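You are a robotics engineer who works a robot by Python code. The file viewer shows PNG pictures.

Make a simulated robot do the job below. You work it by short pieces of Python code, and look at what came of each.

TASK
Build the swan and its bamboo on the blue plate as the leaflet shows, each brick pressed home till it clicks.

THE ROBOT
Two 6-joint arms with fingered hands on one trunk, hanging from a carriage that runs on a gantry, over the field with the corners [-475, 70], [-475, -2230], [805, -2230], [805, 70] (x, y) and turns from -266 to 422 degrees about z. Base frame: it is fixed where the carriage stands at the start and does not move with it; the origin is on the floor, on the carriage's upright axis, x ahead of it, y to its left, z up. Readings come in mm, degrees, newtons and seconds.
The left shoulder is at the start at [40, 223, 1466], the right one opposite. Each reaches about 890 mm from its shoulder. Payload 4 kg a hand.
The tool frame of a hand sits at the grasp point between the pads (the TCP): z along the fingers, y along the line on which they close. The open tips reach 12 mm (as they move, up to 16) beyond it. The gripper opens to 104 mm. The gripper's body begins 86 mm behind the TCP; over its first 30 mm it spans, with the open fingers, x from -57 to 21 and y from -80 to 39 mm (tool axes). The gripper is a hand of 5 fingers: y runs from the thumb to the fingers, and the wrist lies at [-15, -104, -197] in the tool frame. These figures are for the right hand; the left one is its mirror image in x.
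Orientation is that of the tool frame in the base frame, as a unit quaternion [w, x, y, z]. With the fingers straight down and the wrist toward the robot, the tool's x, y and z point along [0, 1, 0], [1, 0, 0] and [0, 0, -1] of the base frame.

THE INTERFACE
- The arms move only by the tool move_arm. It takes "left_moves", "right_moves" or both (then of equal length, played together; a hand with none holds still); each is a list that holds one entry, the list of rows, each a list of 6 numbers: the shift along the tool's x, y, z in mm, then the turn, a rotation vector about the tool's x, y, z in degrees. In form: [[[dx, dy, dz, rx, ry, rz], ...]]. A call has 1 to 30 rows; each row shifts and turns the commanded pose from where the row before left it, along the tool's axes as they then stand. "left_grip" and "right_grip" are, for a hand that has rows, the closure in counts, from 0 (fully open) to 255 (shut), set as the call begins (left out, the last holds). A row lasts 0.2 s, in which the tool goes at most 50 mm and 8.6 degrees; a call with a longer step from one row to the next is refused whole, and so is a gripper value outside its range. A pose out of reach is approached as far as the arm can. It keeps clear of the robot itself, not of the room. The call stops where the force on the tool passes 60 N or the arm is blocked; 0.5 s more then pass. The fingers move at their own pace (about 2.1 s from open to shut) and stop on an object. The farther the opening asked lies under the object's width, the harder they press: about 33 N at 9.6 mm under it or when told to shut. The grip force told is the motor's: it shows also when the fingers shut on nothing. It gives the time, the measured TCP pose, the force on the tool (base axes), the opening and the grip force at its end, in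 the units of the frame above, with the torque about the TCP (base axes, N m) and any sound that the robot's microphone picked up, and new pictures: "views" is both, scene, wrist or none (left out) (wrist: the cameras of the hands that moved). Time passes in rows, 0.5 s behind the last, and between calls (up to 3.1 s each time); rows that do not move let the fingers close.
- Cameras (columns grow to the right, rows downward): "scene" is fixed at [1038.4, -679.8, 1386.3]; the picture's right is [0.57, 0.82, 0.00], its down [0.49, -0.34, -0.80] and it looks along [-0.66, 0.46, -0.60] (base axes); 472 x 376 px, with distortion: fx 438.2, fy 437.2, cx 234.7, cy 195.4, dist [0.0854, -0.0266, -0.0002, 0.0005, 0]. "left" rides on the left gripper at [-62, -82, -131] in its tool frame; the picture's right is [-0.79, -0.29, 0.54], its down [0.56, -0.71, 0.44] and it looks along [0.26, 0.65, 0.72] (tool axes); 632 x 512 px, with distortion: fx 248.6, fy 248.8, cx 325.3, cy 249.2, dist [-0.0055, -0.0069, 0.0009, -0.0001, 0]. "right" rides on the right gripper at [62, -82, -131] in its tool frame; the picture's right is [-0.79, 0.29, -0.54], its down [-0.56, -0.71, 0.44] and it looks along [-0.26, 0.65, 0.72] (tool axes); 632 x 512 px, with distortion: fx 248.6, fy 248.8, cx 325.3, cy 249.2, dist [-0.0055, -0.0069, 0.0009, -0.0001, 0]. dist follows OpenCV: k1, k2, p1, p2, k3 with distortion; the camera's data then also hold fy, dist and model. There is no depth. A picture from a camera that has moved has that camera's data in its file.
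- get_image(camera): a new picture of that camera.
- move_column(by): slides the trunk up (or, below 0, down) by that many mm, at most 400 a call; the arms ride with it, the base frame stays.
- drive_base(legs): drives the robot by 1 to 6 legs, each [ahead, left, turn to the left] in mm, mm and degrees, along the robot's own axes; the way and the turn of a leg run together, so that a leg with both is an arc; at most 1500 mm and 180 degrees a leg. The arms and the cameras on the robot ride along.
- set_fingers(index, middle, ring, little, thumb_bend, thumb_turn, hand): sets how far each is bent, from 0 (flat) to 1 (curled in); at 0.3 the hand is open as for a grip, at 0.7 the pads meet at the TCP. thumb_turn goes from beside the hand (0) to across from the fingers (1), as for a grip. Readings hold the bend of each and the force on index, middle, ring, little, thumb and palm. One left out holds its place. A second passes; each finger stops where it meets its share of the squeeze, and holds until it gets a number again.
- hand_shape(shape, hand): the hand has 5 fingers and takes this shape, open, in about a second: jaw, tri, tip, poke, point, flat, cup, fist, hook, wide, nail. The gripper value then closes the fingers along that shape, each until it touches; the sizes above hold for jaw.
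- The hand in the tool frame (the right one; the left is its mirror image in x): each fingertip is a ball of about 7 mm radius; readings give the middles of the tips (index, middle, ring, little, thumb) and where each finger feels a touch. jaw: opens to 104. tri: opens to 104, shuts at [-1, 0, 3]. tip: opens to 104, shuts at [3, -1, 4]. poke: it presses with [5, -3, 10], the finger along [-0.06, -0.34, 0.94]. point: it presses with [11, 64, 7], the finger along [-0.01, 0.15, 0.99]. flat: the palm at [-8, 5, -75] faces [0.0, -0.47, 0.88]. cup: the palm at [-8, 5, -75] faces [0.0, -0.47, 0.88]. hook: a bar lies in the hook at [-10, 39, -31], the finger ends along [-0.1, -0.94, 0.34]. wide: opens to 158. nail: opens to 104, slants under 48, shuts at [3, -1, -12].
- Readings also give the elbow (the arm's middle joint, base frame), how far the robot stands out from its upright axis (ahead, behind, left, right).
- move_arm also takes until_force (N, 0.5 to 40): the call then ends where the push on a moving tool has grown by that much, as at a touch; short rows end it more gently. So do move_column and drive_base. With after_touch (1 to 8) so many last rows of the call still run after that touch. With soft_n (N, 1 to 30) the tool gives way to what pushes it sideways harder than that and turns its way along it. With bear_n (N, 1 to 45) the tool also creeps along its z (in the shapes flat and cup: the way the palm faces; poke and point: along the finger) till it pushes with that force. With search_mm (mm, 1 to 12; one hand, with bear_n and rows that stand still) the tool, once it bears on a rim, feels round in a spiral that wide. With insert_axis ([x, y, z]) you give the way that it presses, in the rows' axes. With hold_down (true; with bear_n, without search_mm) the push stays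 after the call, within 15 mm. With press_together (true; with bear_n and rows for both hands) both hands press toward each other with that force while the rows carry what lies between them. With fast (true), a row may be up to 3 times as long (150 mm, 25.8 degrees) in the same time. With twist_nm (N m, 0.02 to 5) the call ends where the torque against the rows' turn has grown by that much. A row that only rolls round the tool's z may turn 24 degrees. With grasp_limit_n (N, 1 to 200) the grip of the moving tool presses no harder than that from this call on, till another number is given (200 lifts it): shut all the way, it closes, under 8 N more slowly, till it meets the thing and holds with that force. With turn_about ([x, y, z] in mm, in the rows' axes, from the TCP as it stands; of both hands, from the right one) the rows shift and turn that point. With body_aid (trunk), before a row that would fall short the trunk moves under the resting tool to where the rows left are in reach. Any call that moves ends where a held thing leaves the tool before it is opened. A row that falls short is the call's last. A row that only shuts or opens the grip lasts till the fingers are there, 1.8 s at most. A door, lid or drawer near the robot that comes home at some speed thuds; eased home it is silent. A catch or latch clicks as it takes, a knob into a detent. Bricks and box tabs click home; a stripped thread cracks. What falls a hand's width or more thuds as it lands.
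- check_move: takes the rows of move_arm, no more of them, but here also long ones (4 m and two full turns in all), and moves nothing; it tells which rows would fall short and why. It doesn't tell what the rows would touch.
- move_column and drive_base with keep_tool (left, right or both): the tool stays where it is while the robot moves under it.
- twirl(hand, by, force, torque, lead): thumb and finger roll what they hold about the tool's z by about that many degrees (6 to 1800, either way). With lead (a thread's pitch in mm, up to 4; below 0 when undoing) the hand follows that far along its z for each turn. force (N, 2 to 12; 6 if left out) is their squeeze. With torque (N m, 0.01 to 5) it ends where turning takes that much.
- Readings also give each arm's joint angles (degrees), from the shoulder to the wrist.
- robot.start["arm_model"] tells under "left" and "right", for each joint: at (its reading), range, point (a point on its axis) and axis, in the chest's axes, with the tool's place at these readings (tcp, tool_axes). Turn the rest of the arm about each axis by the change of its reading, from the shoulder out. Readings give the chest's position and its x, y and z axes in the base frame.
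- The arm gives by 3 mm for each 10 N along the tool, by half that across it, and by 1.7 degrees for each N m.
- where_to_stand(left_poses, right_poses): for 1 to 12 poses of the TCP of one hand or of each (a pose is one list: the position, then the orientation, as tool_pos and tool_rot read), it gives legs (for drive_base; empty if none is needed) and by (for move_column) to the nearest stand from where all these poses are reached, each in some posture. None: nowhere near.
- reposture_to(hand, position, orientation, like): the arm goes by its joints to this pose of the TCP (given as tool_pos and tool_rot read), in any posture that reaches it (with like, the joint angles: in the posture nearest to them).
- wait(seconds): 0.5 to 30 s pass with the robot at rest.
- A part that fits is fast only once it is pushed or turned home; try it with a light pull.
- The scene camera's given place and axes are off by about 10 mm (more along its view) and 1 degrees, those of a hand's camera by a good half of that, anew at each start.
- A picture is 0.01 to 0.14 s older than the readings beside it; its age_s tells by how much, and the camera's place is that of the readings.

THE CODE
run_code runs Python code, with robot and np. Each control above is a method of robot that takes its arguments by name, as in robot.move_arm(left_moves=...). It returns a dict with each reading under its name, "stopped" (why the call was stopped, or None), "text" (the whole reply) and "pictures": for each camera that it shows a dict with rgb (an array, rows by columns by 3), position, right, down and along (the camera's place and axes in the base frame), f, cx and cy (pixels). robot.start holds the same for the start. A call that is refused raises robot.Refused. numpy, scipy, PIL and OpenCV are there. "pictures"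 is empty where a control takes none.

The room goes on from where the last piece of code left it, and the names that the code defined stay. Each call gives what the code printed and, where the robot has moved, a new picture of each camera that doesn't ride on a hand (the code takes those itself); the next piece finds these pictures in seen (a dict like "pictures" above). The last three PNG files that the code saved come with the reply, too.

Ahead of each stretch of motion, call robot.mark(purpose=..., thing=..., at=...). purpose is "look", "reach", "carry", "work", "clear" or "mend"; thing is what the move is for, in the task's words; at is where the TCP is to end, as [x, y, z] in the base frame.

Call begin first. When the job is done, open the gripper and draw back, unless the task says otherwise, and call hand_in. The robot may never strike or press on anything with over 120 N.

Request:
begin()

```text
The code runs in /workdir/runs/start0.
t: 0.0
left_tool_pos: [380.1, 348.4, 985.9]
left_tool_rot: [0.001, 0.707, 0.707, 0.0]
left_wrist_force: [-0.6, 0.4, -0.3]
left_wrist_torque: [0.01, 0.01, 0.01]
left_width: 103.6
left_grip_force: 0.1
left_shape: jaw
left_bend: [0.3, 0.3, 0.3, 0.3, 0.3, 0.98]
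left_finger forces: [0.0, 0.0, 0.1, 0.0, 0.1, 0.1]
left_fingertips: [[-11.3, 58.6, 3.1], [9.7, 59.7, 4.4], [31.4, 58.4, 0.4], [55.1, 55.1, -18.4], [0.3, -59.1, 1.5]]
left_joint angles: [-19.8, 21.7, 0.0, 120.7, 13.2, -62.7, 12.2]
left_elbow: [-39.0, 350.6, 1152.6]
right_tool_pos: [394.3, -443.5, 1024.5]
right_tool_rot: [0.0, 0.707, 0.708, 0.0]
right_wrist_force: [-0.1, 0.2, 1.3]
right_wrist_torque: [-0.01, -0.03, 0.0]
right_width: 103.9
right_grip_force: 0.1
right_shape: jaw
right_bend: [0.3, 0.3, 0.3, 0.3, 0.3, 0.98]
right_finger forces: [0.1, 0.0, 0.1, 0.0, 0.1, 0.1]
right_fingertips: [[11.5, 58.1, 3.2], [-10.4, 57.9, 4.4], [-31.4, 59.0, 0.4], [-54.2, 54.6, -18.7], [-0.3, -59.0, 1.9]]
right_joint angles: [-26.2, 53.0, 0.0, 117.7, 28.8, -48.4, 29.8]
right_elbow: [-25.5, -498.8, 1266.8]
trunk travel left (down, up): [-639.0, 161.0]
robot x, y, heading: [-1.5, 1.0, 0.0]
stands out: [470.0, 102.0, 417.0, 577.0]
chest position: [0.5, 0.1, 1465.9]
chest axes: [[1.0, 0.0, 0.0], [0.0, 1.0, 0.0], [0.0, 0.0, 1.0]]
at 0 s; pictures: scene
```

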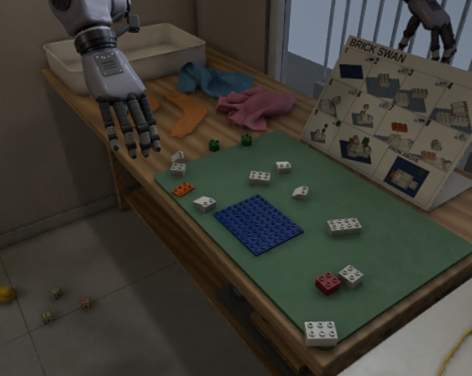

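```python
from PIL import Image
import cv2, json
print(robot.start.keys())
def save(p,name,scale=2,crop=None):
    im=Image.fromarray(p['rgb'])
    if crop: im=im.crop(crop)
    im=im.resize((int(im.width*scale),int(im.height*scale)),Image.LANCZOS)
    im.save(name)
P={}
for c in ['scene','left','right']:
    r=robot.get_image(camera=c)
    print(r.keys())
    p=r['pictures'][c]
    P[c]=p
    print({k:v for k,v in p.items() if k!='rgb'})
    save(p,c+'.png',scale=3 if c=='scene' else 2)
print(robot.start['arm_model'])
```

```text
dict_keys(['stopped', 'text', 't', 'left_tool_pos', 'left_tool_rot', 'left_wrist_force', 'left_wrist_torque', 'left_width', 'left_grip_force', 'left_shape', 'left_bend', 'left_finger forces', 'left_fingertips', 'left_joint angles', 'left_elbow', 'right_tool_pos', 'right_tool_rot', 'right_wrist_force', 'right_wrist_torque', 'right_width', 'right_grip_force', 'right_shape', 'right_bend', 'right_finger forces', 'right_fingertips', 'right_joint angles', 'right_elbow', 'trunk travel left (down, up)', 'robot x, y, heading', 'stands out', 'chest position', 'chest axes', 'pictures', 'arm_model'])
dict_keys(['stopped', 'text', 'taken', 'pictures'])
{'position': array([1038.4, -679.8, 1386.3]), 'right': array([0.5703, 0.8215, 0.    ]), 'down': array([ 0.4936, -0.3427, -0.7993]), 'along': array([-0.6566,  0.4558, -0.6009]), 'f': 438.2, 'cx': 234.7, 'cy': 195.4, 'fy': 437.2, 'dist': array([ 0.0854, -0.0266, -0.0002,  0.0005,  0.    ]), 'model': 'radial', 'age_s': 0.043}
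dict_keys(['stopped', 'text', 'taken', 'pictures'])
{'position': array([ 298.7,  284.5, 1117.4]), 'right': array([-0.2879, -0.7888, -0.543 ]), 'down': array([-0.7069,  0.5576, -0.4352]), 'along': array([ 0.646 ,  0.2586, -0.7182]), 'f': 248.6, 'cx': 325.3, 'cy': 249.2, 'fy': 248.8, 'dist': array([-0.0055, -0.0069,  0.0009, -0.0001,  0.    ]), 'model': 'radial', 'age_s': 0.023}
dict_keys(['stopped', 'text', 'taken', 'pictures'])
{'position': array([ 313.2, -382.4, 1155.6]), 'right': array([ 0.2887, -0.789 ,  0.5423]), 'down': array([-0.7052, -0.5584, -0.4369]), 'along': array([ 0.6476, -0.2564, -0.7176]), 'f': 248.6, 'cx': 325.3, 'cy': 249.2, 'fy': 248.8, 'dist': array([-0.0055, -0.0069,  0.0009, -0.0001,  0.    ]), 'model': 'radial', 'age_s': 0.045}
{'left': {'at': [-19.76, 21.67, 0.0, 120.7, 13.16, -62.68, 12.25], 'range': [[-66.0, 170.0], [-23.0, 147.0], [0.0, 0.0], [2.0, 144.0], [-164.0, 164.0], [-115.0, 115.0], [-172.0, 172.0]], 'point': [[40.0, 152.4, 0.0], [40.0, 223.0, 0.0], [7.6, 261.1, -90.3], [-39.6, 350.0, -311.2], [62.6, 341.0, -323.8], [276.8, 362.6, -283.0], [309.9, 362.6, -327.0]], 'axis': [[0.0, -1.0, 0.0], [0.9411, 0.0, -0.338], [0.0, 0.0, 0.0], [-0.1248, -0.9294, -0.3475], [-0.9696, 0.1885, -0.1559], [-0.1694, -0.9772, -0.1278], [-0.6018, -0.0001, 0.7986]], 'slides': [False, False, False, False, False, False, False], 'tcp': [381.3, 347.6, -480.3], 'tool_axes': [[0.0, 1.0, 0.0001], [1.0, 0.0, 0.0], [0.0, 0.0001, -1.0]]}, 'right': {'at': [-26.21, 53.01, 0.0, 117.73, 28.79, -48.4, 29.79], 'range': [[-66.0, 170.0], [-23.0, 147.0], [0.0, 0.0], [2.0, 144.0], [-164.0, 164.0], [-115.0, 115.0], [-172.0, 172.0]], 'point': [[40.0, -152.3, 0.0], [40.0, -223.0, 0.0], [12.6, -305.4, -55.7], [-24.3, -497.8, -199.1], [71.9, -482.5, -233.6], [289.5, -458.7, -244.3], [322.6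, -458.7, -288.2]], 'axis': [[0.0, -1.0, 0.0], [-0.8972, 0.0, 0.4417], [0.0, 0.0, 0.0], [0.3528, -0.6017, 0.7166], [0.9178, 0.3717, -0.1397], [0.397, -0.8678, 0.2988], [0.6017, 0.0002, -0.7987]], 'slides': [False, False, False, False, False, False, False], 'tcp': [393.9, -443.7, -441.5], 'tool_axes': [[-0.0002, 1.0, 0.0001], [1.0, 0.0002, -0.0001], [-0.0001, 0.0001, -1.0]]}}
at 0 s; pictures: scene.png, left.png, right.png
```

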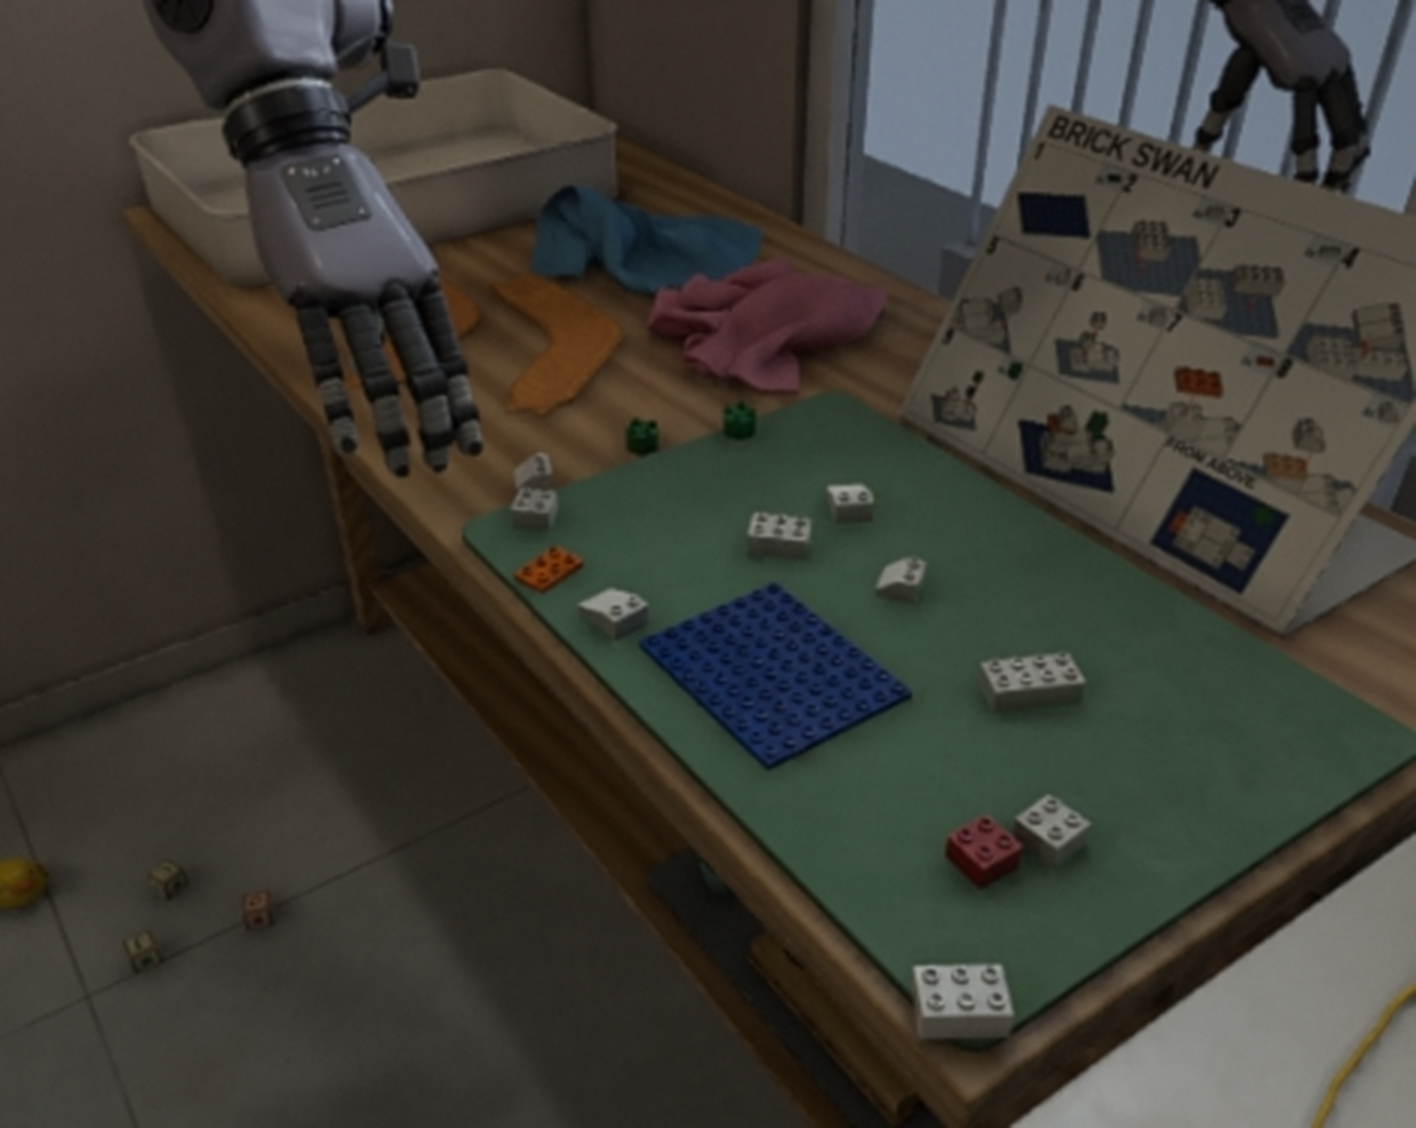

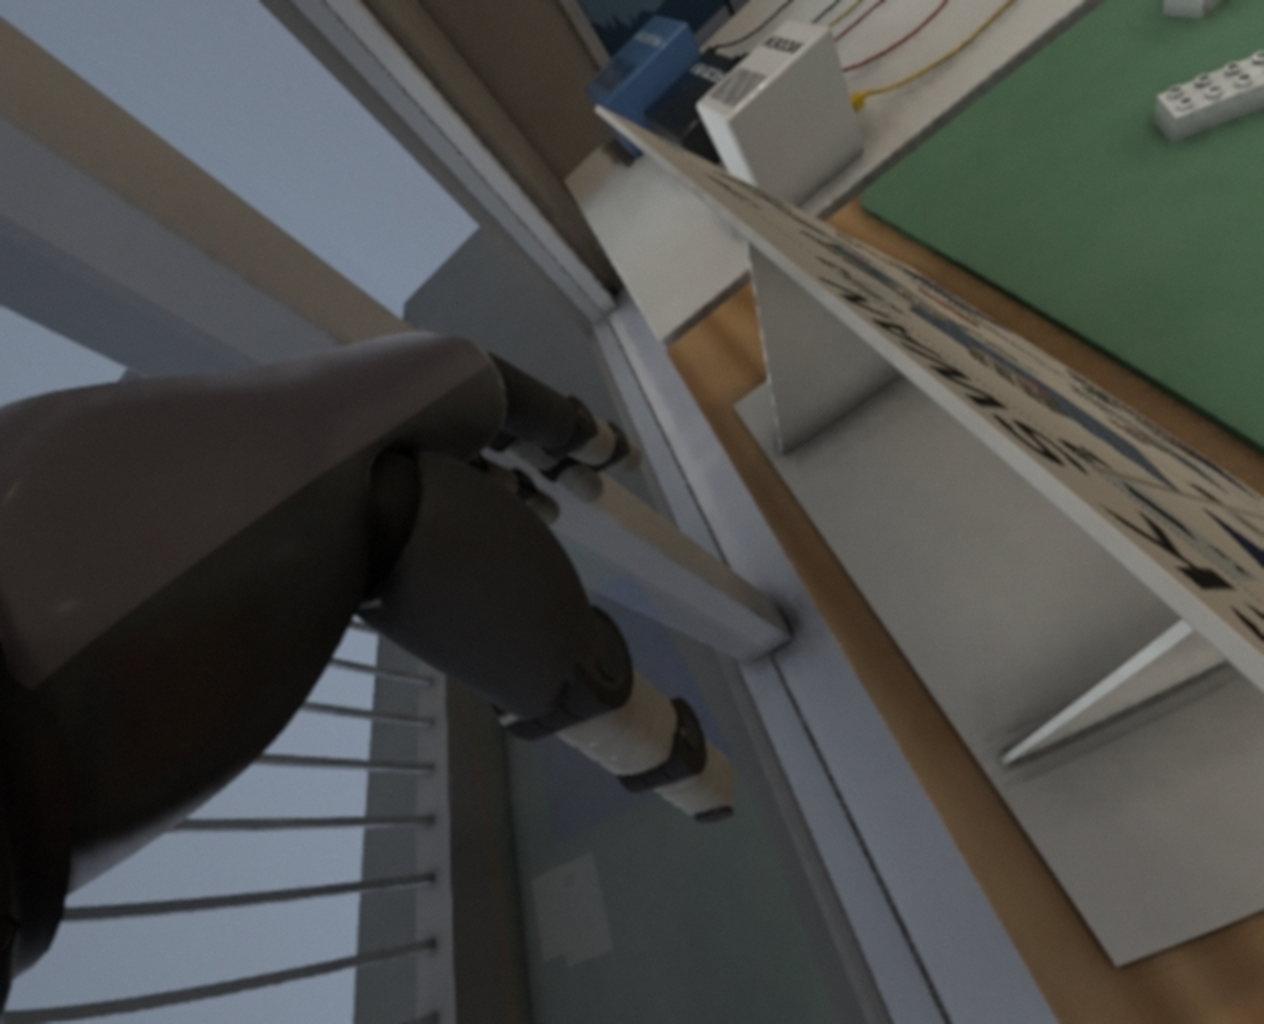

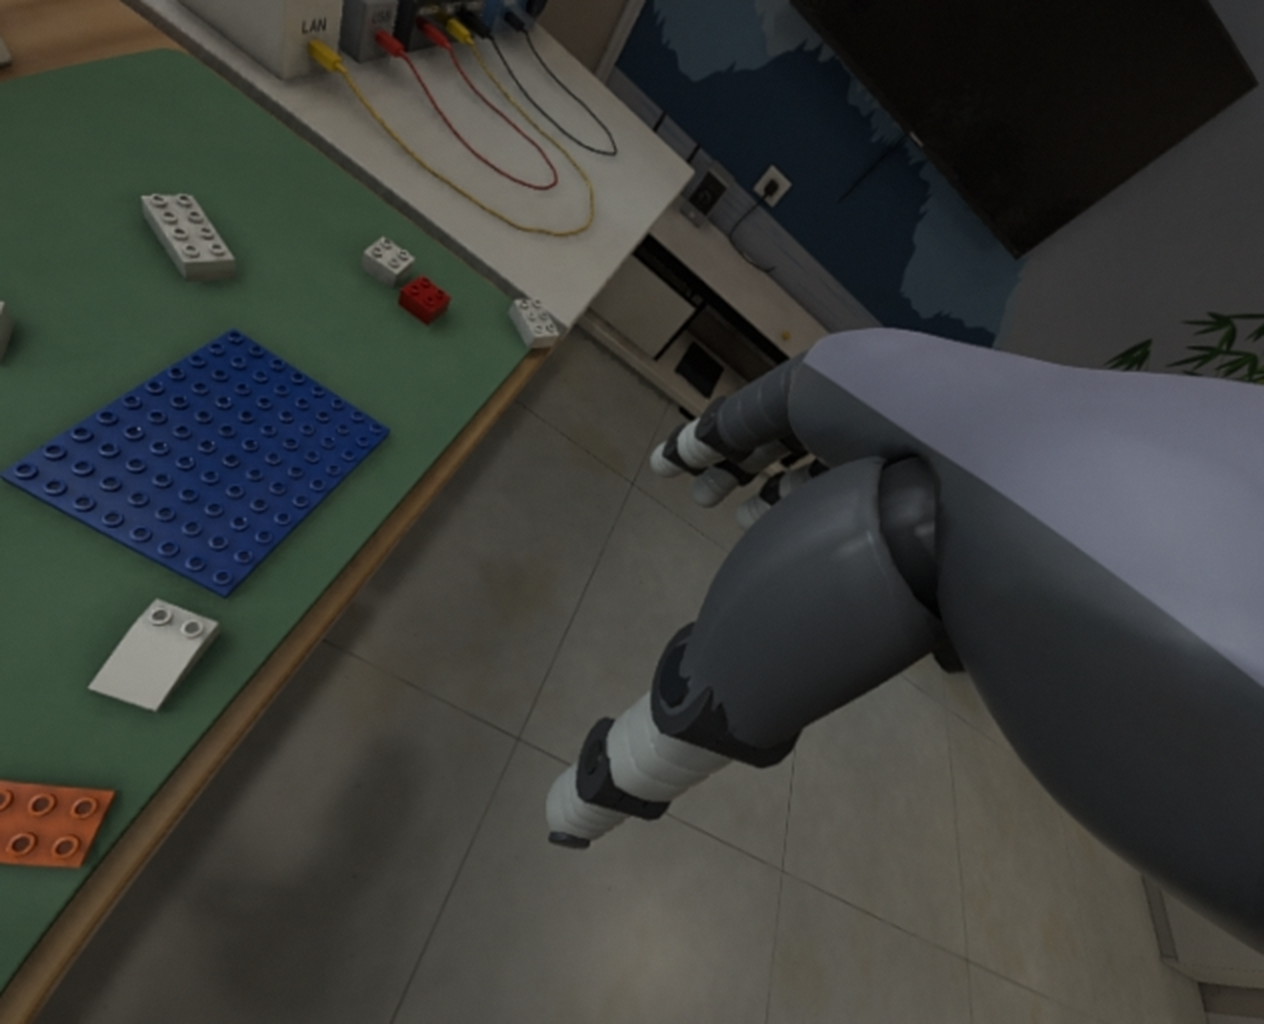

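```python
from scipy.spatial.transform import Rotation as Rot
def Kd(p): return np.array([[p['f'],0,p['cx']],[0,p['fy'],p['cy']],[0,0,1.]]), np.array(p['dist'],float)
def Rc(p):
    R=np.stack([p['right'],p['down'],p['along']],1)
    u,s,vt=np.linalg.svd(R); return u@vt
def ray(p,uv):
    K,d=Kd(p); n=cv2.undistortPoints(np.array(uv,float).reshape(-1,1,2),K,d).reshape(-1,2)
    v=np.c_[n,np.ones(len(n))]@Rc(p).T
    return v/np.linalg.norm(v,axis=1,keepdims=True)
def onz(p,uv,z):
    v=ray(p,uv); o=np.array(p['position']); t=(z-o[2])/v[:,2]
    return o+v*t[:,None]
def proj(p,X):
    K,d=Kd(p); X=np.array(X,float).reshape(-1,3)
    Xc=(X-p['position'])@Rc(p)
    return cv2.projectPoints(Xc,np.zeros(3),np.zeros(3),K,d)[0].reshape(-1,2)
def tri(ps,uvs):
    A=np.zeros((3,3));b=np.zeros(3)
    for p,uv in zip(ps,uvs):
        v=ray(p,uv)[0]; M=np.eye(3)-np.outer(v,v); A+=M; b+=M@p['position']
    X=np.linalg.solve(A,b)
    return X,[np.round(proj(p,X)[0]-uv,1) for p,uv in zip(ps,uvs)]
def avg(c,n=8):
    ps=[robot.get_image(camera=c)['pictures'][c] for i in range(n)]
    p=dict(ps[-1]); p['f32']=np.mean([q['rgb'].astype(np.float32) for q in ps],0); p['rgb']=p['f32'].round().astype(np.uint8)
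    return p
S0=avg('scene',16); R0=avg('right',8)
sc=np.array([[641,645],[774,584],[911,692],[770,766]])/3-0.33
rc=np.array([[228,595],[2,476],[233,329],[389,430]])/2-.25
for a,b in zip(sc,rc): print(tri([S0,R0],[a,b]))
def enh(p,name,crop,scale,gain=1.0,gamma=1.0):
    a=p['f32'] if 'f32' in p else p['rgb'].astype(np.float32)
    a=a[crop[1]:crop[3],crop[0]:crop[2]]
    a=cv2.resize(a,None,fx=scale,fy=scale,interpolation=cv2.INTER_CUBIC)
    a=(np.clip(a*gain/255,0,1)**gamma*255).astype(np.uint8)
    Image.fromarray(a).save(name)
enh(S0,'a.png',(295,25,472,215),7,2.0)
enh(S0,'b.png',(150,120,380,355),6,1.4)
```

```text
(array([ 393.3755328 , -288.20085128,  767.10988058]), [array([ 0.6, -0.3]), array([0.8, 0.9])])
(array([ 391.15579926, -161.1025887 ,  770.26753937]), [array([ 1.2, -1. ]), array([2.9, 2.8])])
(array([ 550.89886837, -161.97118986,  774.47910849]), [array([ 1.5, -1.3]), array([1.9, 2.6])])
(array([ 552.82311393, -288.13501655,  772.55993154]), [array([ 1.1, -0.6]), array([0.9, 1.3])])
at 0 s; pictures: a.png, b.png
```

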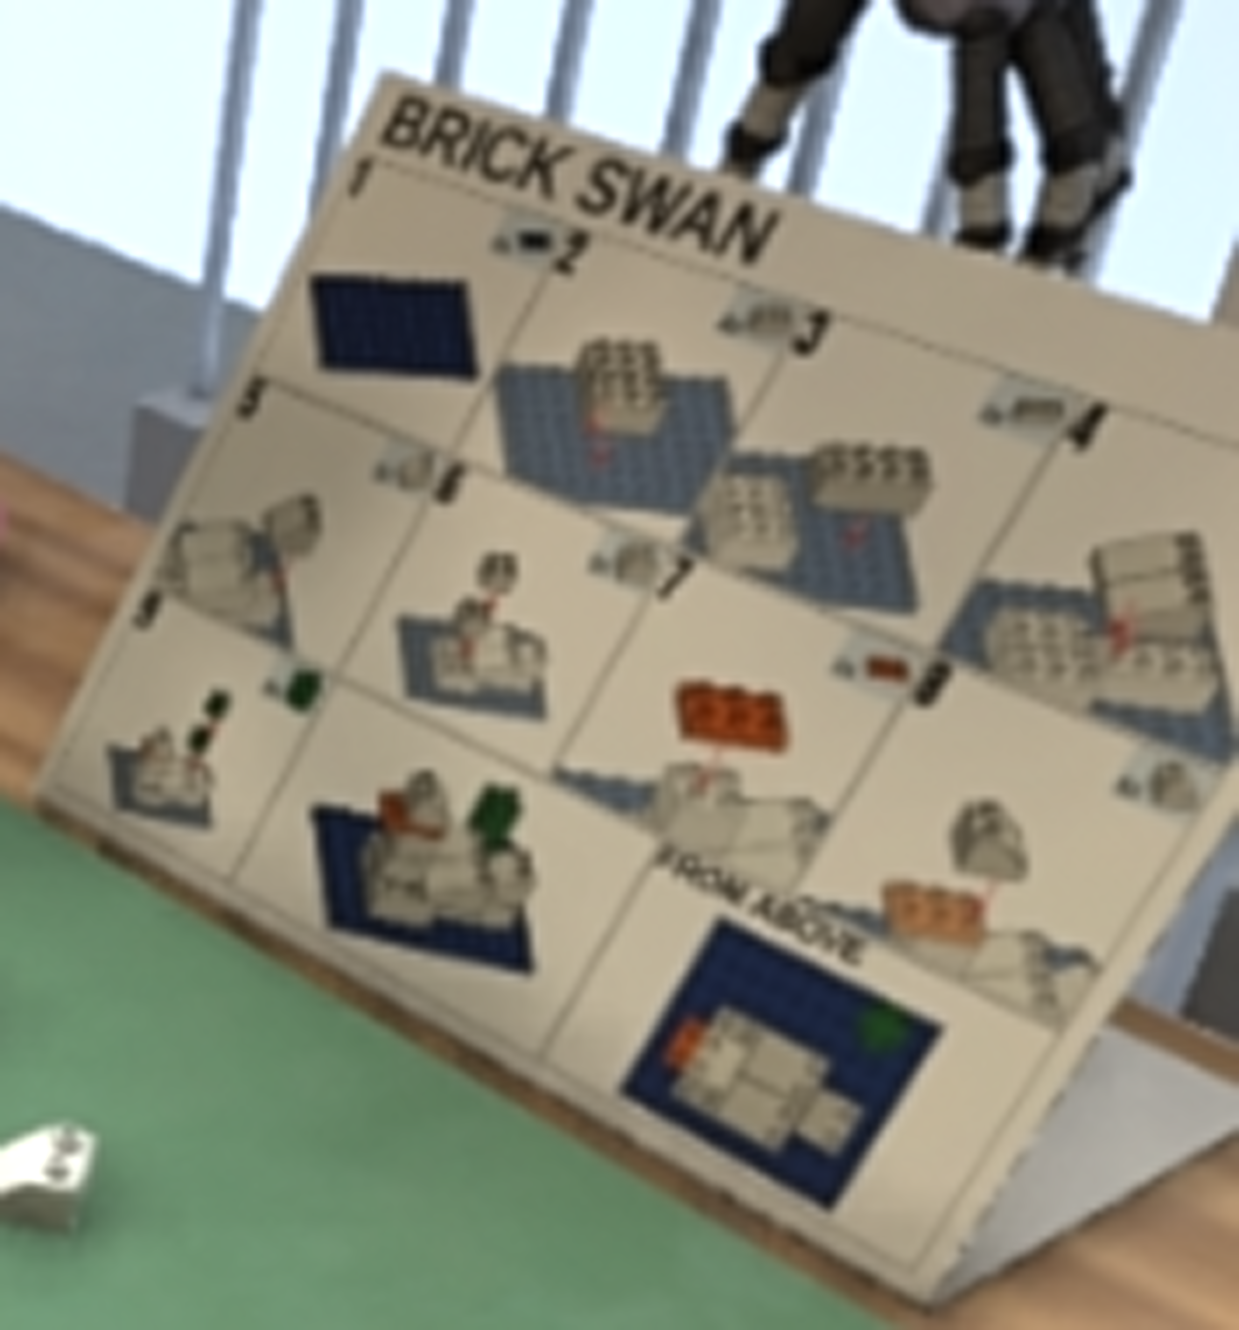

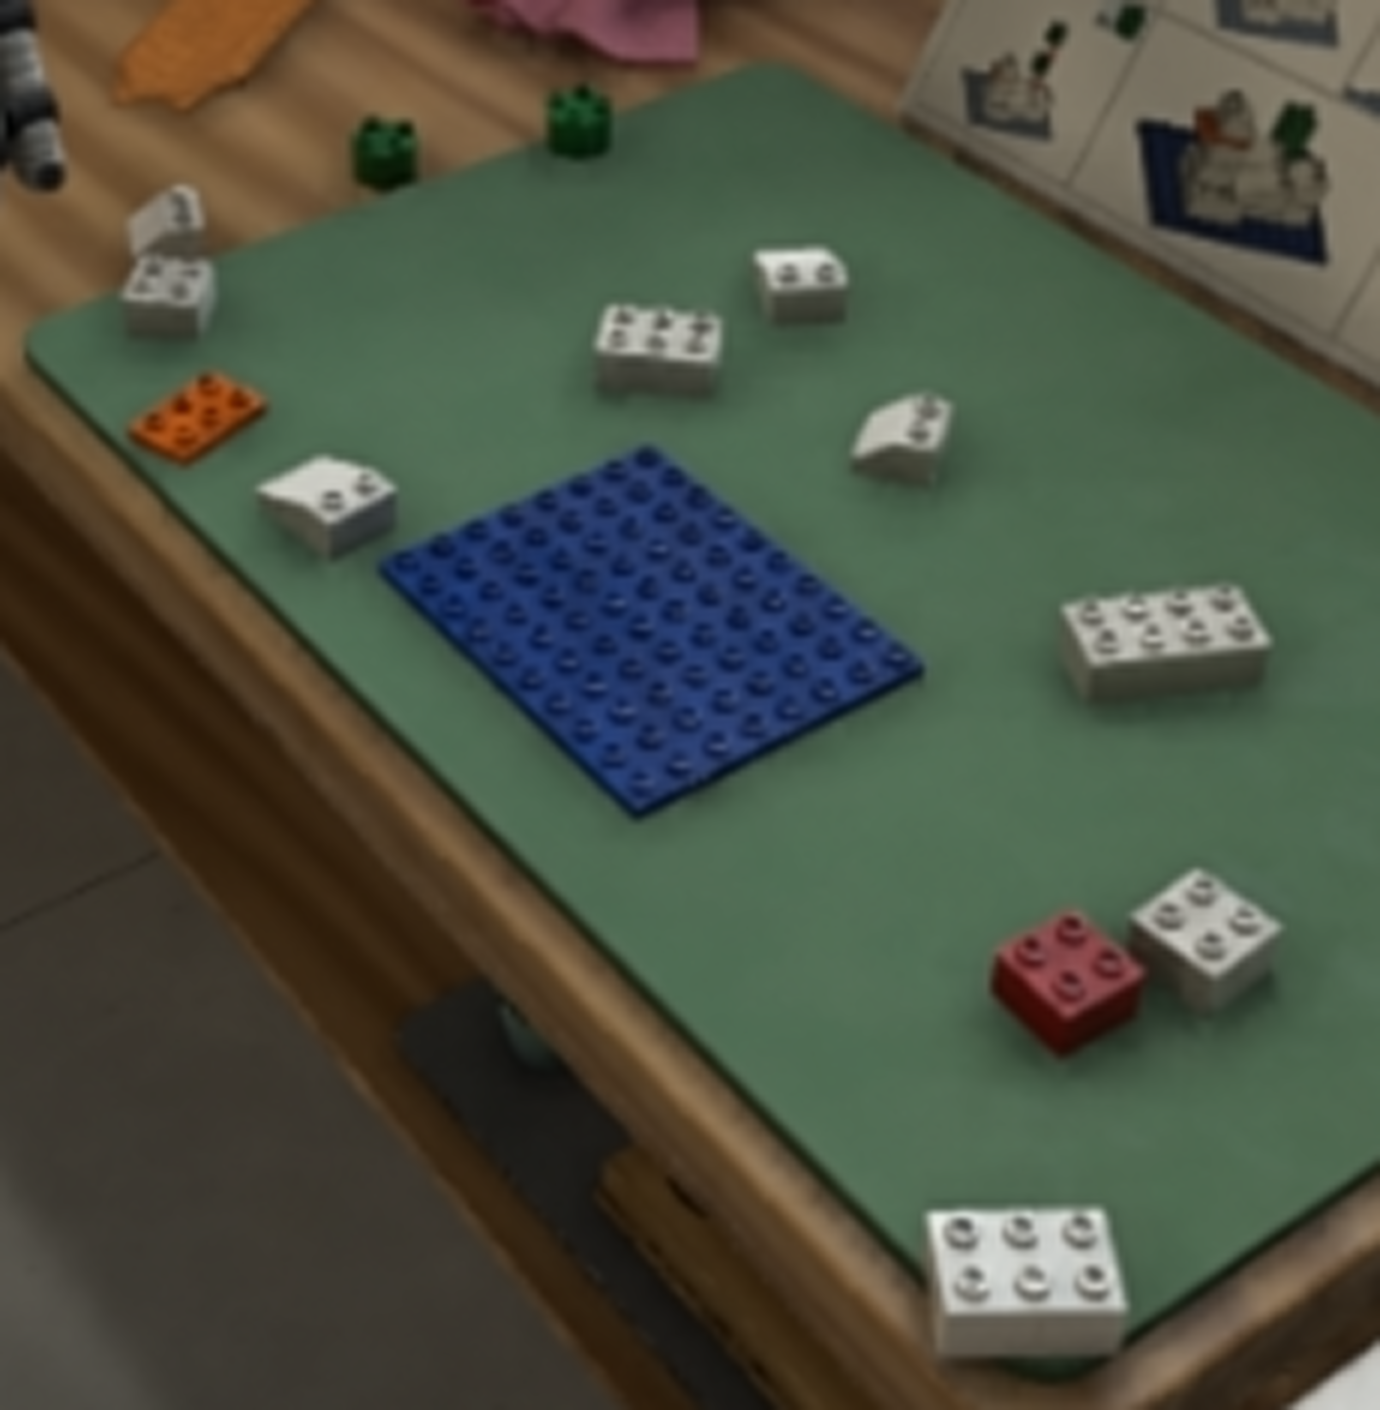

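```python
np.set_printoptions(precision=1,suppress=True,linewidth=160)
def sb(u,v): return [150+(u+.5)/6-.5,120+(v+.5)/6-.5]
items={'g1':(385,135),'g2':(578,108),'slopeA':(165,215),'2x2a':(170,280),'orange':(197,415),'slope3':(330,490),'2x3a':(660,335),'slopeB':(803,270),'slopeC':(905,425),'2x4':(1165,627),'2x2b':(1205,922),'red':(1068,965),'2x3b':(1025,1260)}
for k,v in items.items(): print(k,onz(S0,sb(*v),787 if k!='orange' else 774)[0])
s3=lambda u,v:[(u+.5)/3-.5,(v+.5)/3-.5]
for k,v in {'matFL':(462,530),'matBL':(835,392),'matFR':(975,1055),'tabFL':(125,212),'tabFR':(965,1100),'tabBL':(620,145),'leafBL':(903,413),'leafBR':(1283,628)}.items(): print(k,onz(S0,s3(*v),767)[0])
# leaflet top-left ray
for z in [900,930,960,990,1020]: print(z,onz(S0,s3(1052,105),z)[0])
```

```text
g1 [ 153.  -134.4  787. ]
g2 [182.8 -48.2 787. ]
slopeA [ 157.  -249.3  787. ]
2x2a [ 203.3 -272.4  787. ]
orange [ 277.1 -302.2  774. ]
slope3 [ 363.1 -292.9  787. ]
2x3a [ 351.6 -129.7  787. ]
slopeB [347.4 -51.4 787. ]
slopeC [454.2 -89.8 787. ]
2x4 [594.9 -95.5 787. ]
2x2b [ 699.1 -186.9  787. ]
red [ 688.3 -233.5  787. ]
2x3b [ 756.8 -317.   787. ]
matFL [ 181.6 -330.6  767. ]
matBL [173.4  74.7 767. ]
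matFR [ 780.5 -327.7  767. ]
tabFL [-673.2 -356.8  767. ]
tabFR [ 796.2 -350.2  767. ]
tabBL [-552.5  279.8  767. ]
leafBL [242.4 101.1 767. ]
leafBR [647.6 113.2 767. ]
900 [-33.3 557.  900. ]
930 [ 32.8 480.7 930. ]
960 [ 98.9 404.4 960. ]
990 [165.  328.1 990. ]
1020 [ 231.1  251.8 1020. ]
at 0 s; pictures: none, as the robot has not moved
```

```python
def W(pts,z): return onz(S0,[sb(*p) for p in pts],z)
def ang(v): return np.degrees(np.arctan2(v[1],v[0]))
for k,pts,z in [('2x3a',[(608,308),(722,312),(720,362),(596,355)],787),('2x4',[(1060,602),(1240,588),(1272,648),(1088,668)],787),('2x3b',[(927,1210),(1105,1208),(1128,1312),(938,1312)],787),('2x2b',[(1200,868),(1282,925),(1212,983),(1130,920)],787),('2x2a',[(138,257),(214,258),(203,303),(124,300)],787),('orange',[(215,368),(268,405),(185,460),(128,430)],774)]:
    X=W(pts,z); e1=(X[1]-X[0]+X[2]-X[3])/2; e2=(X[3]-X[0]+X[2]-X[1])/2
    print(k,X.mean(0),'e1',round(np.linalg.norm(e1)),round(ang(e1)),'e2',round(np.linalg.norm(e2)),round(ang(e2)))
for k,pts in [('slope3',[(333,500),(367,486)]),('B',[(788,274),(826,274)]),('C',[(928,405),(921,433)]),('A',[(181,203),(183,215)])]:
    X=W(pts,790); print(k,X.mean(0),np.linalg.norm(X[1]-X[0]),ang(X[1]-X[0]))
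AM=robot.start['arm_model']
def fk(h,q,full=False):
    m=AM[h]; T=np.eye(4); pts=[]
    for i in range(7):
        pts.append(T[:3,:3]@np.array(m['point'][i])+T[:3,3])
        a=np.array(m['axis'][i]); 
        if np.linalg.norm(a)<.5: continue
        a=a/np.linalg.norm(a); R=Rot.from_rotvec(a*np.radians(q[i]-m['at'][i])).as_matrix(); p=np.array(m['point'][i])
        Ti=np.eye(4); Ti[:3,:3]=R; Ti[:3,3]=p-R@p; T=T@Ti
    pos=T[:3,:3]@np.array(m['tcp'])+T[:3,3]; R=T[:3,:3]@np.array(m['tool_axes']).T
    return (pos,R,pts) if full else (pos,R)
from scipy.optimize import least_squares
IDX=[0,1,3,4,5,6]
def ik(h,pos,R,q0=None):
    m=AM[h]; q0=np.array(m['at'] if q0 is None else q0,float); rg=np.array(m['range'])[IDX]
    def f(x):
        q=np.zeros(7); q[IDX]=x; p,Rr=fk(h,q)
        return np.r_[p-pos,200*Rot.from_matrix(R.T@Rr).as_rotvec()]
    s=least_squares(f,np.clip(q0[IDX],rg[:,0]+.1,rg[:,1]-.1),bounds=(rg[:,0],rg[:,1]),max_nfev=40)
    q=np.zeros(7); q[IDX]=s.x; return q,np.linalg.norm(s.fun)
def Rz(a): return Rot.from_euler('z',a,degrees=True).as_matrix()
R0d=np.array([[0,1,0],[1,0,0],[0,0,-1.]])
def Rt(psi): return Rz(psi)@R0d
for pos in [(400,-200,-600),(400,0,-600),(400,-400,-600),(250,-200,-600),(400,200,-600),(500,-200,-550)]:
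    print(pos)
    for sgn in (1,-1):
        q=None
        for psi in range(0,181*sgn,30*sgn):
            q,e=ik('right',np.array(pos,float),Rt(psi),q)
            if e>2: break
            print('  ',psi,q, fk('right',q,True)[2][3])
```

```text
2x3a [ 351.3 -128.7  787. ] e1 48 50 e2 35 -42
2x4 [594.5 -95.1 787. ] e1 65 63 e2 34 -29
2x3b [ 756.6 -317.1  787. ] e1 49 56 e2 32 -36
2x2b [ 699.6 -187.1  787. ] e1 31 4 e2 34 -84
2x2a [ 202.7 -272.2  787. ] e1 32 53 e2 34 -38
orange [ 277.7 -301.4  774. ] e1 33 12 e2 49 -72
slope3 [ 372.2 -289.7  790. ] 14.827398327381353 90.1027757522498
B [354.1 -55.2 790. ] 15.72155767707637 55.08042909814668
C [458.4 -84.  790. ] 18.90280752906257 -49.973964121428175
A [ 161.2 -243.   790. ] 9.985349803477153 -24.222461770375688
(400, -200, -600)
   0 [-12.9 -11.9   0.   96.1 -10.7 -46.1  -1.8] [  -5.9 -151.8 -334.8]
   30 [-10.1  -2.8   0.   98.9  18.4 -57.7 -36.8] [   9.8 -206.  -343.6]
   60 [ -3.3   3.7   0.   94.4  36.5 -73.3 -64.4] [  50.5 -245.  -344.5]
   90 [  6.    4.5   0.   84.6  41.4 -90.7 -90. ] [ 105.8 -249.8 -338. ]
   120 [  15.3    0.9    0.    71.9   33.5 -105.3 -116.6] [ 160.  -228.3 -323.8]
   150 [  22.3   -4.6    0.    59.2   16.1 -112.7 -145. ] [ 198.  -195.3 -305.9]
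   0 [-12.9 -11.9   0.   96.1 -10.7 -46.1  -1.8] [  -5.9 -151.8 -334.8]
   -30 [-11.9 -17.9   0.   87.9 -43.3 -46.   43.5] [   2.3 -117.1 -326.6]
   -60 [ -6.4 -20.8   0.   78.7 -59.9 -61.1  79.6] [  34.3 -100.8 -323. ]
   -90 [  2.7 -21.1   0.   68.4 -59.3 -80.8 106.9] [  85.1  -99.  -319.2]
   -120 [ 12.7 -19.    0.   58.1 -47.  -97.6 132.9] [ 141.1 -110.7 -310.6]
   -150 [  20.9  -15.3    0.    51.2  -27.4 -108.2  159.7] [ 186.7 -132.5 -299.3]
(400, 0, -600)
(400, -400, -600)
   0 [-13.3  21.2   0.   92.9  20.  -42.4   1.5] [  -4.3 -347.1 -319.2]
   30 [ -9.3  29.4   0.   89.6  52.8 -49.7 -40.5] [  21.3 -391.9 -300.7]
   60 [  0.6  31.3   0.   78.9  67.9 -68.5 -75.6] [  73.4 -402.  -293.5]
   90 [  13.3   27.6    0.    64.7   63.3  -89.4 -104.8] [ 139.4 -382.3 -289.9]
   120 [  24.8   21.4    0.    49.7   46.3 -103.1 -134. ] [ 201.7 -348.7 -278.1]
   150 [  31.1   15.2    0.    39.8   24.7 -107.5 -162.2] [ 237.3 -312.9 -268.8]
   0 [-13.3  21.2   0.   92.9  20.  -42.4   1.5] [  -4.3 -347.1 -319.2]
   -30 [-11.8  12.4   0.   89.9 -11.6 -47.6  41.5] [   0.7 -297.  -335.1]
   -60 [ -6.3   6.1   0.   84.  -29.7 -62.   72.2] [  32.3 -259.6 -343.3]
   -90 [  2.1   2.9   0.   75.1 -34.8 -79.4  97.2] [  82.8 -240.5 -342.3]
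   -120 [ 11.9   2.9   0.   63.9 -29.1 -94.9 121.4] [ 140.4 -240.5 -330. ]
   -150 [  21.4    5.4    0.    52.2  -14.8 -104.9  146.8] [ 193.2 -255.6 -307.8]
   -180 [  29.     9.8    0.    42.     4.1 -108.3  172. ] [ 230.9 -281.3 -281.8]
(250, -200, -600)
   0 [-36.8 -15.6   0.  111.5  -7.1 -37.3  -9.4] [-134.3 -130.3 -283.4]
   30 [-34.2  -3.6   0.  115.5  20.9 -51.1 -41.7] [-128.1 -201.5 -300.9]
   60 [-28.1   5.3   0.  114.1  38.  -67.9 -65.7] [ -94.6 -254.7 -316.5]
   90 [-19.4   6.7   0.  109.   43.3 -88.3 -88.6] [ -45.1 -262.8 -332.4]
   120 [ -10.9    1.4    0.   101.9   34.8 -108.2 -113.9] [   4.9 -231.6 -343.5]
   0 [-36.8 -15.6   0.  111.5  -7.1 -37.3  -9.4] [-134.3 -130.3 -283.4]
   -30 [-36.2 -22.8   0.  102.4 -46.9 -33.9  43. ] [-123.1  -89.8 -273.7]
(400, 200, -600)
(500, -200, -550)
   0 [  2.6 -10.8   0.   89.8 -10.9 -55.4   0. ] [  85.7 -158.3 -336.2]
   30 [  5.7  -2.6   0.   91.1  16.8 -65.1 -33.3] [ 104.4 -207.3 -339. ]
   60 [ 13.    3.1   0.   84.1  35.3 -78.7 -61.5] [ 146.7 -241.6 -328. ]
   90 [ 23.4   3.8   0.   70.   40.5 -93.5 -89. ] [ 203.9 -245.6 -303.2]
   120 [  35.2    0.7    0.    50.    32.9 -103.7 -117.8] [ 263.1 -227.3 -263.6]
   150 [  50.5   -3.8    0.    18.6   17.4 -100.6 -148. ] [ 324.2 -200.1 -194.9]
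   0 [  2.6 -10.8   0.   89.8 -10.9 -55.4   0. ] [  85.7 -158.3 -336.2]
   -30 [  3.9 -16.6   0.   81.8 -39.6 -55.8  40.2] [  92.6 -124.4 -326.8]
   -60 [  9.9 -19.1   0.   70.5 -55.2 -69.1  75.9] [ 125.6 -110.4 -315.1]
   -90 [ 19.9 -18.9   0.   56.3 -54.5 -86.6 105.7] [ 179.  -111.3 -295.8]
   -120 [ 32.1 -16.8   0.   39.7 -41.1 -99.7 135.1] [ 240.5 -123.6 -263.1]
   -150 [  46.2  -13.1    0.    18.7  -19.9 -101.7  164.8] [ 302.9 -144.7 -209.9]
at 0 s; pictures: none, as the robot has not moved
```

```python
poses=[(351,-129,780,139),(351,-129,780,49),(757,-317,780,55),(595,-95,780,152),(363,-293,780,90),(347,-51,780,55),(454,-90,780,130),(700,-187,780,94),(203,-272,780,53),(278,-301,775,18),(157,-249,780,156),(153,-134,780,120),(183,-48,780,120),(440,-230,790,0),(440,-230,790,90),(440,-230,900,180),(440,-230,900,0),(530,-180,800,0),(530,-180,800,90)]
def evalstand(x0,y0,hd,zc,verbose=False):
    Rb=Rz(hd); worst=1e9
    rg=np.array(AM['right']['range'])[IDX]
    for x,y,z,psi in poses:
        pos=Rb.T@np.array([x-x0,y-y0,z-zc]); rel=psi-hd
        q0=[0,15,0,85,0.4*rel,-50-0.4*abs(rel),-rel]
        q,e=ik('right',pos,Rt(rel),q0)
        m=np.minimum(q[IDX]-rg[:,0],rg[:,1]-q[IDX]); m[2]-=15
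        mm=m.min()-e
        if verbose: print((x,y,z,psi),q,round(e,1),round(mm))
        worst=min(worst,mm)
    return worst
res=[]
for hd in [60,75,90]:
  for x0 in [-80,-20,40,100]:
    for y0 in [-660,-600,-540,-480]:
      for zc in [1366,1296]:
        res.append((evalstand(x0,y0,hd,zc),x0,y0,hd,zc))
res.sort(reverse=True)
for r in res[:10]: print(r)
evalstand(*res[0][1:],verbose=True)
```

```text
(np.float64(-16.551872439185292), -20, -480, 90, 1366)
(np.float64(-19.23069792960072), -20, -540, 90, 1296)
(np.float64(-22.305463695858798), -80, -480, 90, 1296)
(np.float64(-25.411141159387533), -20, -480, 90, 1296)
(np.float64(-32.000278376161376), 40, -480, 90, 1366)
(np.float64(-34.652533087319384), 40, -600, 90, 1366)
(np.float64(-35.23855169766057), 40, -540, 90, 1366)
(np.float64(-36.38197595377238), -20, -600, 90, 1296)
(np.float64(-36.956345479993374), -20, -540, 90, 1366)
(np.float64(-37.48874877801924), -20, -480, 75, 1366)
(351, -129, 780, 139) [-15.4  33.4   0.   97.9  62.7 -57.  -55.9] 0.0 31
(351, -129, 780, 49) [-18.9   6.4   0.   98.5 -23.6 -54.1  54.2] 0.0 29
(757, -317, 780, 55) [-31.8  60.4   0.   54.3 112.1 -12.  -30.9] 0.0 34
(595, -95, 780, 152) [  30.9   43.1    0.    21.7   74.5  -76.4 -116.6] 21.3 -17
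(363, -293, 780, 90) [-51.5  26.7   0.  110.7   1.8 -22.1  25. ] 0.0 15
(347, -51, 780, 55) [ -6.8   6.    0.   88.9 -19.4 -53.3  45. ] 0.0 29
(454, -90, 780, 130) [ -6.1  40.8   0.   80.3  74.5 -54.  -60.8] 0.0 49
(700, -187, 780, 94) [  6.7  53.6   0.   29.5 105.7 -48.4 -80.4] 0.0 13
(203, -272, 780, 53) [-42.9 -22.    0.  107.3 -49.8 -34.5  51.8] 0.0 1
(278, -301, 775, 18) [-39.6 -13.5   0.  105.6 -52.7 -57.7  88.4] 0.0 9
(157, -249, 780, 156) [-29.8   1.    0.  118.1  35.6 -74.1 -71. ] 0.0 11
(153, -134, 780, 120) [-19.   -8.9   0.  108.5  13.9 -59.  -39.2] 0.0 14
(183, -48, 780, 120) [ -5.2  -2.3   0.   96.7  18.2 -60.2 -35.5] 0.0 21
(440, -230, 790, 0) [-24.5  15.4   0.  101.2 -23.1 -81.  100.7] 0.0 28
(440, -230, 790, 90) [-44.6  41.3   0.  104.3  15.4 -21.3  26.6] 0.0 21
(440, -230, 900, 180) [ -44.8   91.2    0.   104.9  128.9  -45.4 -106.8] 0.0 21
(440, -230, 900, 0) [-27.7  24.3   0.  122.7 -15.2 -99.8  98.8] 0.0 6
(530, -180, 800, 0) [-16.5  28.2   0.   91.5  -9.9 -78.4  99.8] 0.0 37
(530, -180, 800, 90) [-36.2  52.5   0.   93.9  43.6 -19.4   9.3] 0.0 30
at 0 s; pictures: none, as the robot has not moved
```

```python
allposes=poses
poses=[(351,-129,780,139),(351,-129,780,49),(757,-317,780,55),(595,-95,780,152),(363,-293,780,90),(347,-51,780,55),(454,-90,780,130),(700,-187,780,94),(440,-230,790,0),(440,-230,790,90),(440,-230,900,90),(440,-230,900,0),(500,-230,800,0),(500,-230,800,90)]
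res=[]
for x0 in [60,100,140,180]:
    for y0 in [-680,-640,-600,-560]:
      for zc in [1416,1366,1316]:
        res.append((evalstand(x0,y0,90,zc),x0,y0,90,zc))
res.sort(reverse=True)
for r in res[:6]: print(r)
evalstand(*res[0][1:],verbose=True)
```

```text
(np.float64(3.0257283375529243), 140, -600, 90, 1366)
(np.float64(1.4743823149453386), 180, -560, 90, 1416)
(np.float64(1.4514316767315771), 180, -640, 90, 1316)
(np.float64(1.3781505240181826), 140, -640, 90, 1316)
(np.float64(0.9993759033534968), 180, -600, 90, 1366)
(np.float64(-0.2760744576794142), 100, -560, 90, 1366)
(351, -129, 780, 139) [  5.5   3.2   0.   86.5  32.5 -68.6 -54.3] 0.0 26
(351, -129, 780, 49) [  1.1 -16.    0.   76.8 -47.6 -54.6  57.7] 0.0 7
(757, -317, 780, 55) [-31.7  45.6   0.   82.3   7.9 -25.3  61.9] 0.0 34
(595, -95, 780, 152) [  41.9   27.3    0.    20.6   60.9  -71.8 -103.8] 0.5 3
(363, -293, 780, 90) [-28.4 -10.3   0.  110.5  -6.1 -45.   -5.1] 0.0 13
(347, -51, 780, 55) [ 14.1 -13.    0.   61.5 -43.7 -51.1  55.6] 0.0 10
(454, -90, 780, 130) [ 11.8  14.8   0.   75.8  42.4 -62.4 -51. ] 0.0 38
(700, -187, 780, 94) [ -5.2  41.    0.   74.   57.8 -37.7 -23.7] 0.0 55
(440, -230, 790, 0) [ -3.8 -11.    0.   84.8 -48.4 -83.5  96.2] 0.0 12
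(440, -230, 790, 90) [-19.    5.9   0.  106.    4.3 -49.9   2.1] 0.0 23
(440, -230, 900, 90) [-19.2   9.1   0.  126.    5.4 -69.5   5.7] 0.0 3
(440, -230, 900, 0) [ -2.4 -14.7   0.  103.4 -52.2 -96.4  80.9] 0.0 8
(500, -230, 800, 0) [ -3.9  -2.6   0.   88.1 -39.7 -85.4  93.6] 0.0 20
(500, -230, 800, 90) [-20.3  18.2   0.  106.   13.1 -48.1   6.6] 0.0 23
at 0 s; pictures: none, as the robot has not moved
```

```python
for d in [(0,0,0),(0,0,60),(0,-20,110),(0,-40,140),(-30,-50,140),(0,-60,160),(30,-50,140)]:
    q,e=ik('left',np.array([380,348,-480.])+d,Rt(0)); print(d,q,round(e,1),fk('left',q,True)[2][3])
L0=P['left']
# window mullion foot, leaflet top corner
print(onz(L0,[(395,315),(300,160),(430,380)],767))
print(tri([S0,L0],[s3(1283,628),(336,105)]))
print(onz(L0,[(299,53)],1025),onz(L0,[(631,330)],1025))
r=robot.check_move(left_moves=[[[-40,0,-140,0,0,0]]]); print(r['text'])
```

```text
(0, 0, 0) [-20.1  21.9   0.  120.9  13.2 -62.6  12.5] 0.0 [ -41.   351.3 -310.3]
(0, 0, 60) [-19.8  28.8   0.  130.2  16.2 -70.8  19.2] 0.0 [ -33.6  388.8 -294. ]
(0, -20, 110) [-15.4  26.8   0.  137.8  16.1 -82.7  19.7] 0.0 [ -12.1  378.1 -304.2]
(0, -40, 140) [ -9.6  19.3   0.  141.8  13.1 -93.5  15.1] 0.0 [  15.6  336.5 -325.3]
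(-30, -50, 140) [-11.3  12.5   0.  144.    7.6 -96.5   9.9] 12.0 [   4.1  297.2 -335.4]
(0, -60, 160) [  -4.     9.2    0.   143.8    7.1 -102.3    7.6] 0.0 [  46.6  277.7 -341. ]
(30, -50, 140) [ -2.4  11.6   0.  136.7   9.  -96.6   8.4] 0.0 [  56.1  292.  -338.1]
[[433.2 350.2 767. ]
 [941.6 380.4 767. ]
 [343.9 349.7 767. ]]
(array([693.6, 170.7, 846.6]), [array([ 47.2, -28.1]), array([61.8, 11.7])])
[[ 663.1  254.8 1025. ]] [[ 301.4  251.4 1025. ]]
every row is in reach
left fingertips at the last pose, as now bent (base frame): [[439.0, 297.0, 1123.0], [440.0, 318.0, 1122.0], [440.0, 339.0, 1126.0], [436.0, 363.0, 1144.0], [322.0, 308.0, 1124.0]]
at 0 s; pictures: scene
```

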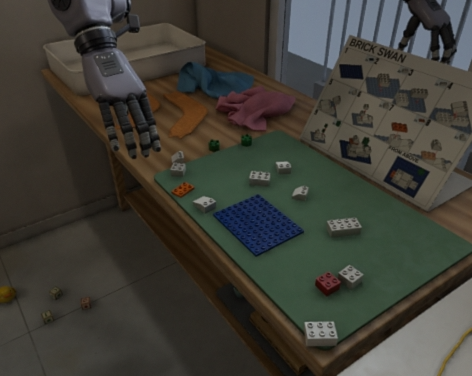

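```python
from scipy.spatial.transform import Slerp
from scipy.interpolate import PchipInterpolator
ST=dict(robot.start)
LOG=[]
def upd(r):
    for k,v in r.items():
        if k not in('pictures','text'): ST[k]=v
    LOG.append({k:v for k,v in r.items() if k!='pictures'})
    return r
def q2R(q): return Rot.from_quat([q[1],q[2],q[3],q[0]]).as_matrix()
def R2q(R):
    q=Rot.from_matrix(R).as_quat(); return [q[3],q[0],q[1],q[2]]
def pose(h='right'): return np.array(ST[h+'_tool_pos'],float),q2R(ST[h+'_tool_rot'])
def rows_from(p0,R0,ps,Rs):
    rows=[]
    for p,R in zip(ps,Rs):
        rows.append([float(x) for x in np.r_[R0.T@(p-p0),Rot.from_matrix(R0.T@R).as_rotvec(degrees=True)]]); p0,R0=p,R
    return rows
def plan(wps,h='right',vmax=42,wmax=7.5,start=None,nmin=2):
    """smooth path through waypoints (pos,R); eased ends"""
    p0,R0=start if start is not None else pose(h)
    Ps=np.array([p0]+[np.array(w[0],float) for w in wps]); Rs=[R0]+[w[1] for w in wps]
    rv=[np.zeros(3)]; 
    seg=[max(np.linalg.norm(Ps[i+1]-Ps[i])/vmax,np.degrees(Rot.from_matrix(Rs[i].T@Rs[i+1]).magnitude())/wmax,1e-3) for i in range(len(wps))]
    s=np.r_[0,np.cumsum(seg)]
    fp=PchipInterpolator(s,Ps) if len(s)>2 else (lambda t: Ps[0]+np.outer(np.array(t)/s[-1],Ps[1]-Ps[0]))
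    sl=Slerp(s,Rot.from_matrix(np.array(Rs)))
    for n in range(max(nmin,int(np.ceil(s[-1]))),61):
        w=np.ones(n)
        if n>=5: w[0]=w[-1]=.4; w[1]=w[-2]=.8
        elif n>=3: w[0]=w[-1]=.6
        t=np.clip(np.cumsum(w)/w.sum()*s[-1],0,s[-1])
        rows=rows_from(p0,R0,fp(t),sl(t).as_matrix()); a=np.array(rows)
        if np.linalg.norm(a[:,:3],axis=1).max()<=min(49,vmax*1.15) and np.linalg.norm(a[:,3:],axis=1).max()<=min(8.5,wmax*1.12): break
    return rows
def show(r,h='right'):
    p,R=pose(h); y=R[:,1]
    print('t',r.get('t'),'stopped',r.get('stopped'),'| pos',p,'psi',round(ang(y),2),'zax',np.round(R[:,2],3).tolist(),'F',r.get(h+'_wrist_force'),'T',r.get(h+'_wrist_torque'),'w',r.get(h+'_width'),'gf',r.get(h+'_grip_force'),'ff',r.get(h+'_finger forces'))
    for l in r['text'].split('\n'):
        if not any(l.startswith(k) for k in ('left_','right_','t:','trunk','robot x','stands','chest')): print('   >',l)
def go(wps,h='right',grip=None,views=None,extra=0,vmax=42,wmax=7.5,**kw):
    rows=plan(wps,h,vmax,wmax)+[[0]*6]*extra
    a={h+'_moves':[rows]}
    if grip is not None: a[h+'_grip']=int(grip)
    if views: a['views']=views
    r=upd(robot.move_arm(**a,**kw)); show(r,h); return r
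robot.mark(purpose='reach',thing='first white brick (left hand lifted clear of the leaflet for the drive)',at=[410,298,1126])
r=go([((390,340,1050),Rt(0)),((410,298,1126),Rt(0))],h='left')
print(r['text'])
if not r['stopped'] and pose('left')[0][2]>1110:
    robot.mark(purpose='reach',thing='first white brick (stand at the front of the table)',at=[583,-206,1024])
    r=upd(robot.drive_base(legs=[[140,-600,0],[0,0,90]])); print(r['text'])
    R1=avg('right',6); enh(R1,'r.png',(0,0,632,512),2,1.3)
```

```text
t 1.9 stopped stopped in row 3 (left hand): the arm was blocked (forearm on something outside); the commanded pose is now the measured one | pos [ 389.3  325.1 1040.8] psi 0.0 zax [0.007, -0.004, -1.0] F [-0.2, -0.5, 0.0] T [-0.04, 0.01, 0.02] w 103.6 gf 0.1 ff [0.0, 0.1, 0.0, 0.1, 0.1, 0.0]
   > left joints allow a turn about the tool's z of: [110.0, -110.0]
   > the left forearm leant on something, up to 29 N
   > stops so far: 1
   > stopped in row 3 (left hand): the arm was blocked (forearm on something outside); the commanded pose is now the measured one
t: 1.9
left_tool_pos: [389.3, 325.1, 1040.8]
left_tool_rot: [0.004, 0.707, 0.707, 0.001]
left_wrist_force: [-0.2, -0.5, 0.0]
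left_wrist_torque: [-0.04, 0.01, 0.02]
left_width: 103.6
left_grip_force: 0.1
left_shape: jaw
left_bend: [0.3, 0.3, 0.3, 0.3, 0.3, 0.98]
left_finger forces: [0.0, 0.1, 0.0, 0.1, 0.1, 0.0]
left_fingertips: [[-11.3, 58.6, 3.1], [9.7, 59.7, 4.4], [31.4, 58.4, 0.4], [55.1, 55.1, -18.4], [0.3, -59.1, 1.5]]
left_joint angles: [-16.1, 19.2, 0.0, 129.0, 11.9, -74.3, 12.6]
left_elbow: [-22.1, 338.3, 1144.8]
right_tool_pos: [394.2, -443.4, 1024.3]
right_tool_rot: [0.0, 0.707, 0.708, 0.0]
right_wrist_force: [0.1, 0.0, 0.7]
right_wrist_torque: [-0.03, -0.02, 0.0]
right_width: 103.6
right_grip_force: 0.1
right_shape: jaw
right_bend: [0.3, 0.3, 0.3, 0.3, 0.3, 0.98]
right_finger forces: [0.0, 0.1, 0.1, 0.0, 0.0, 0.0]
right_fingertips: [[11.5, 58.1, 3.2], [-10.4, 57.9, 4.4], [-31.4, 59.0, 0.4], [-54.2, 54.6, -18.7], [-0.3, -59.0, 1.9]]
right_joint angles: [-26.3, 53.0, 0.0, 117.7, 28.7, -48.4, 29.8]
right_elbow: [-25.5, -498.8, 1266.8]
left joints allow a turn about the tool's z of: [110.0, -110.0]
the left forearm leant on something, up to 29 N
trunk travel left (down, up): [-639.0, 161.0]
robot x, y, heading: [-1.5, 1.1, 0.0]
stands out: [470.0, 94.0, 401.0, 577.0]
chest position: [0.6, 0.3, 1466.0]
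chest axes: [[1.0, -0.0001, 0.0], [0.0001, 1.0, 0.0], [0.0, 0.0, 1.0]]
stops so far: 1
stopped in row 3 (left hand): the arm was blocked (forearm on something outside); the commanded pose is now the measured one
at 2 s; pictures: scene
```

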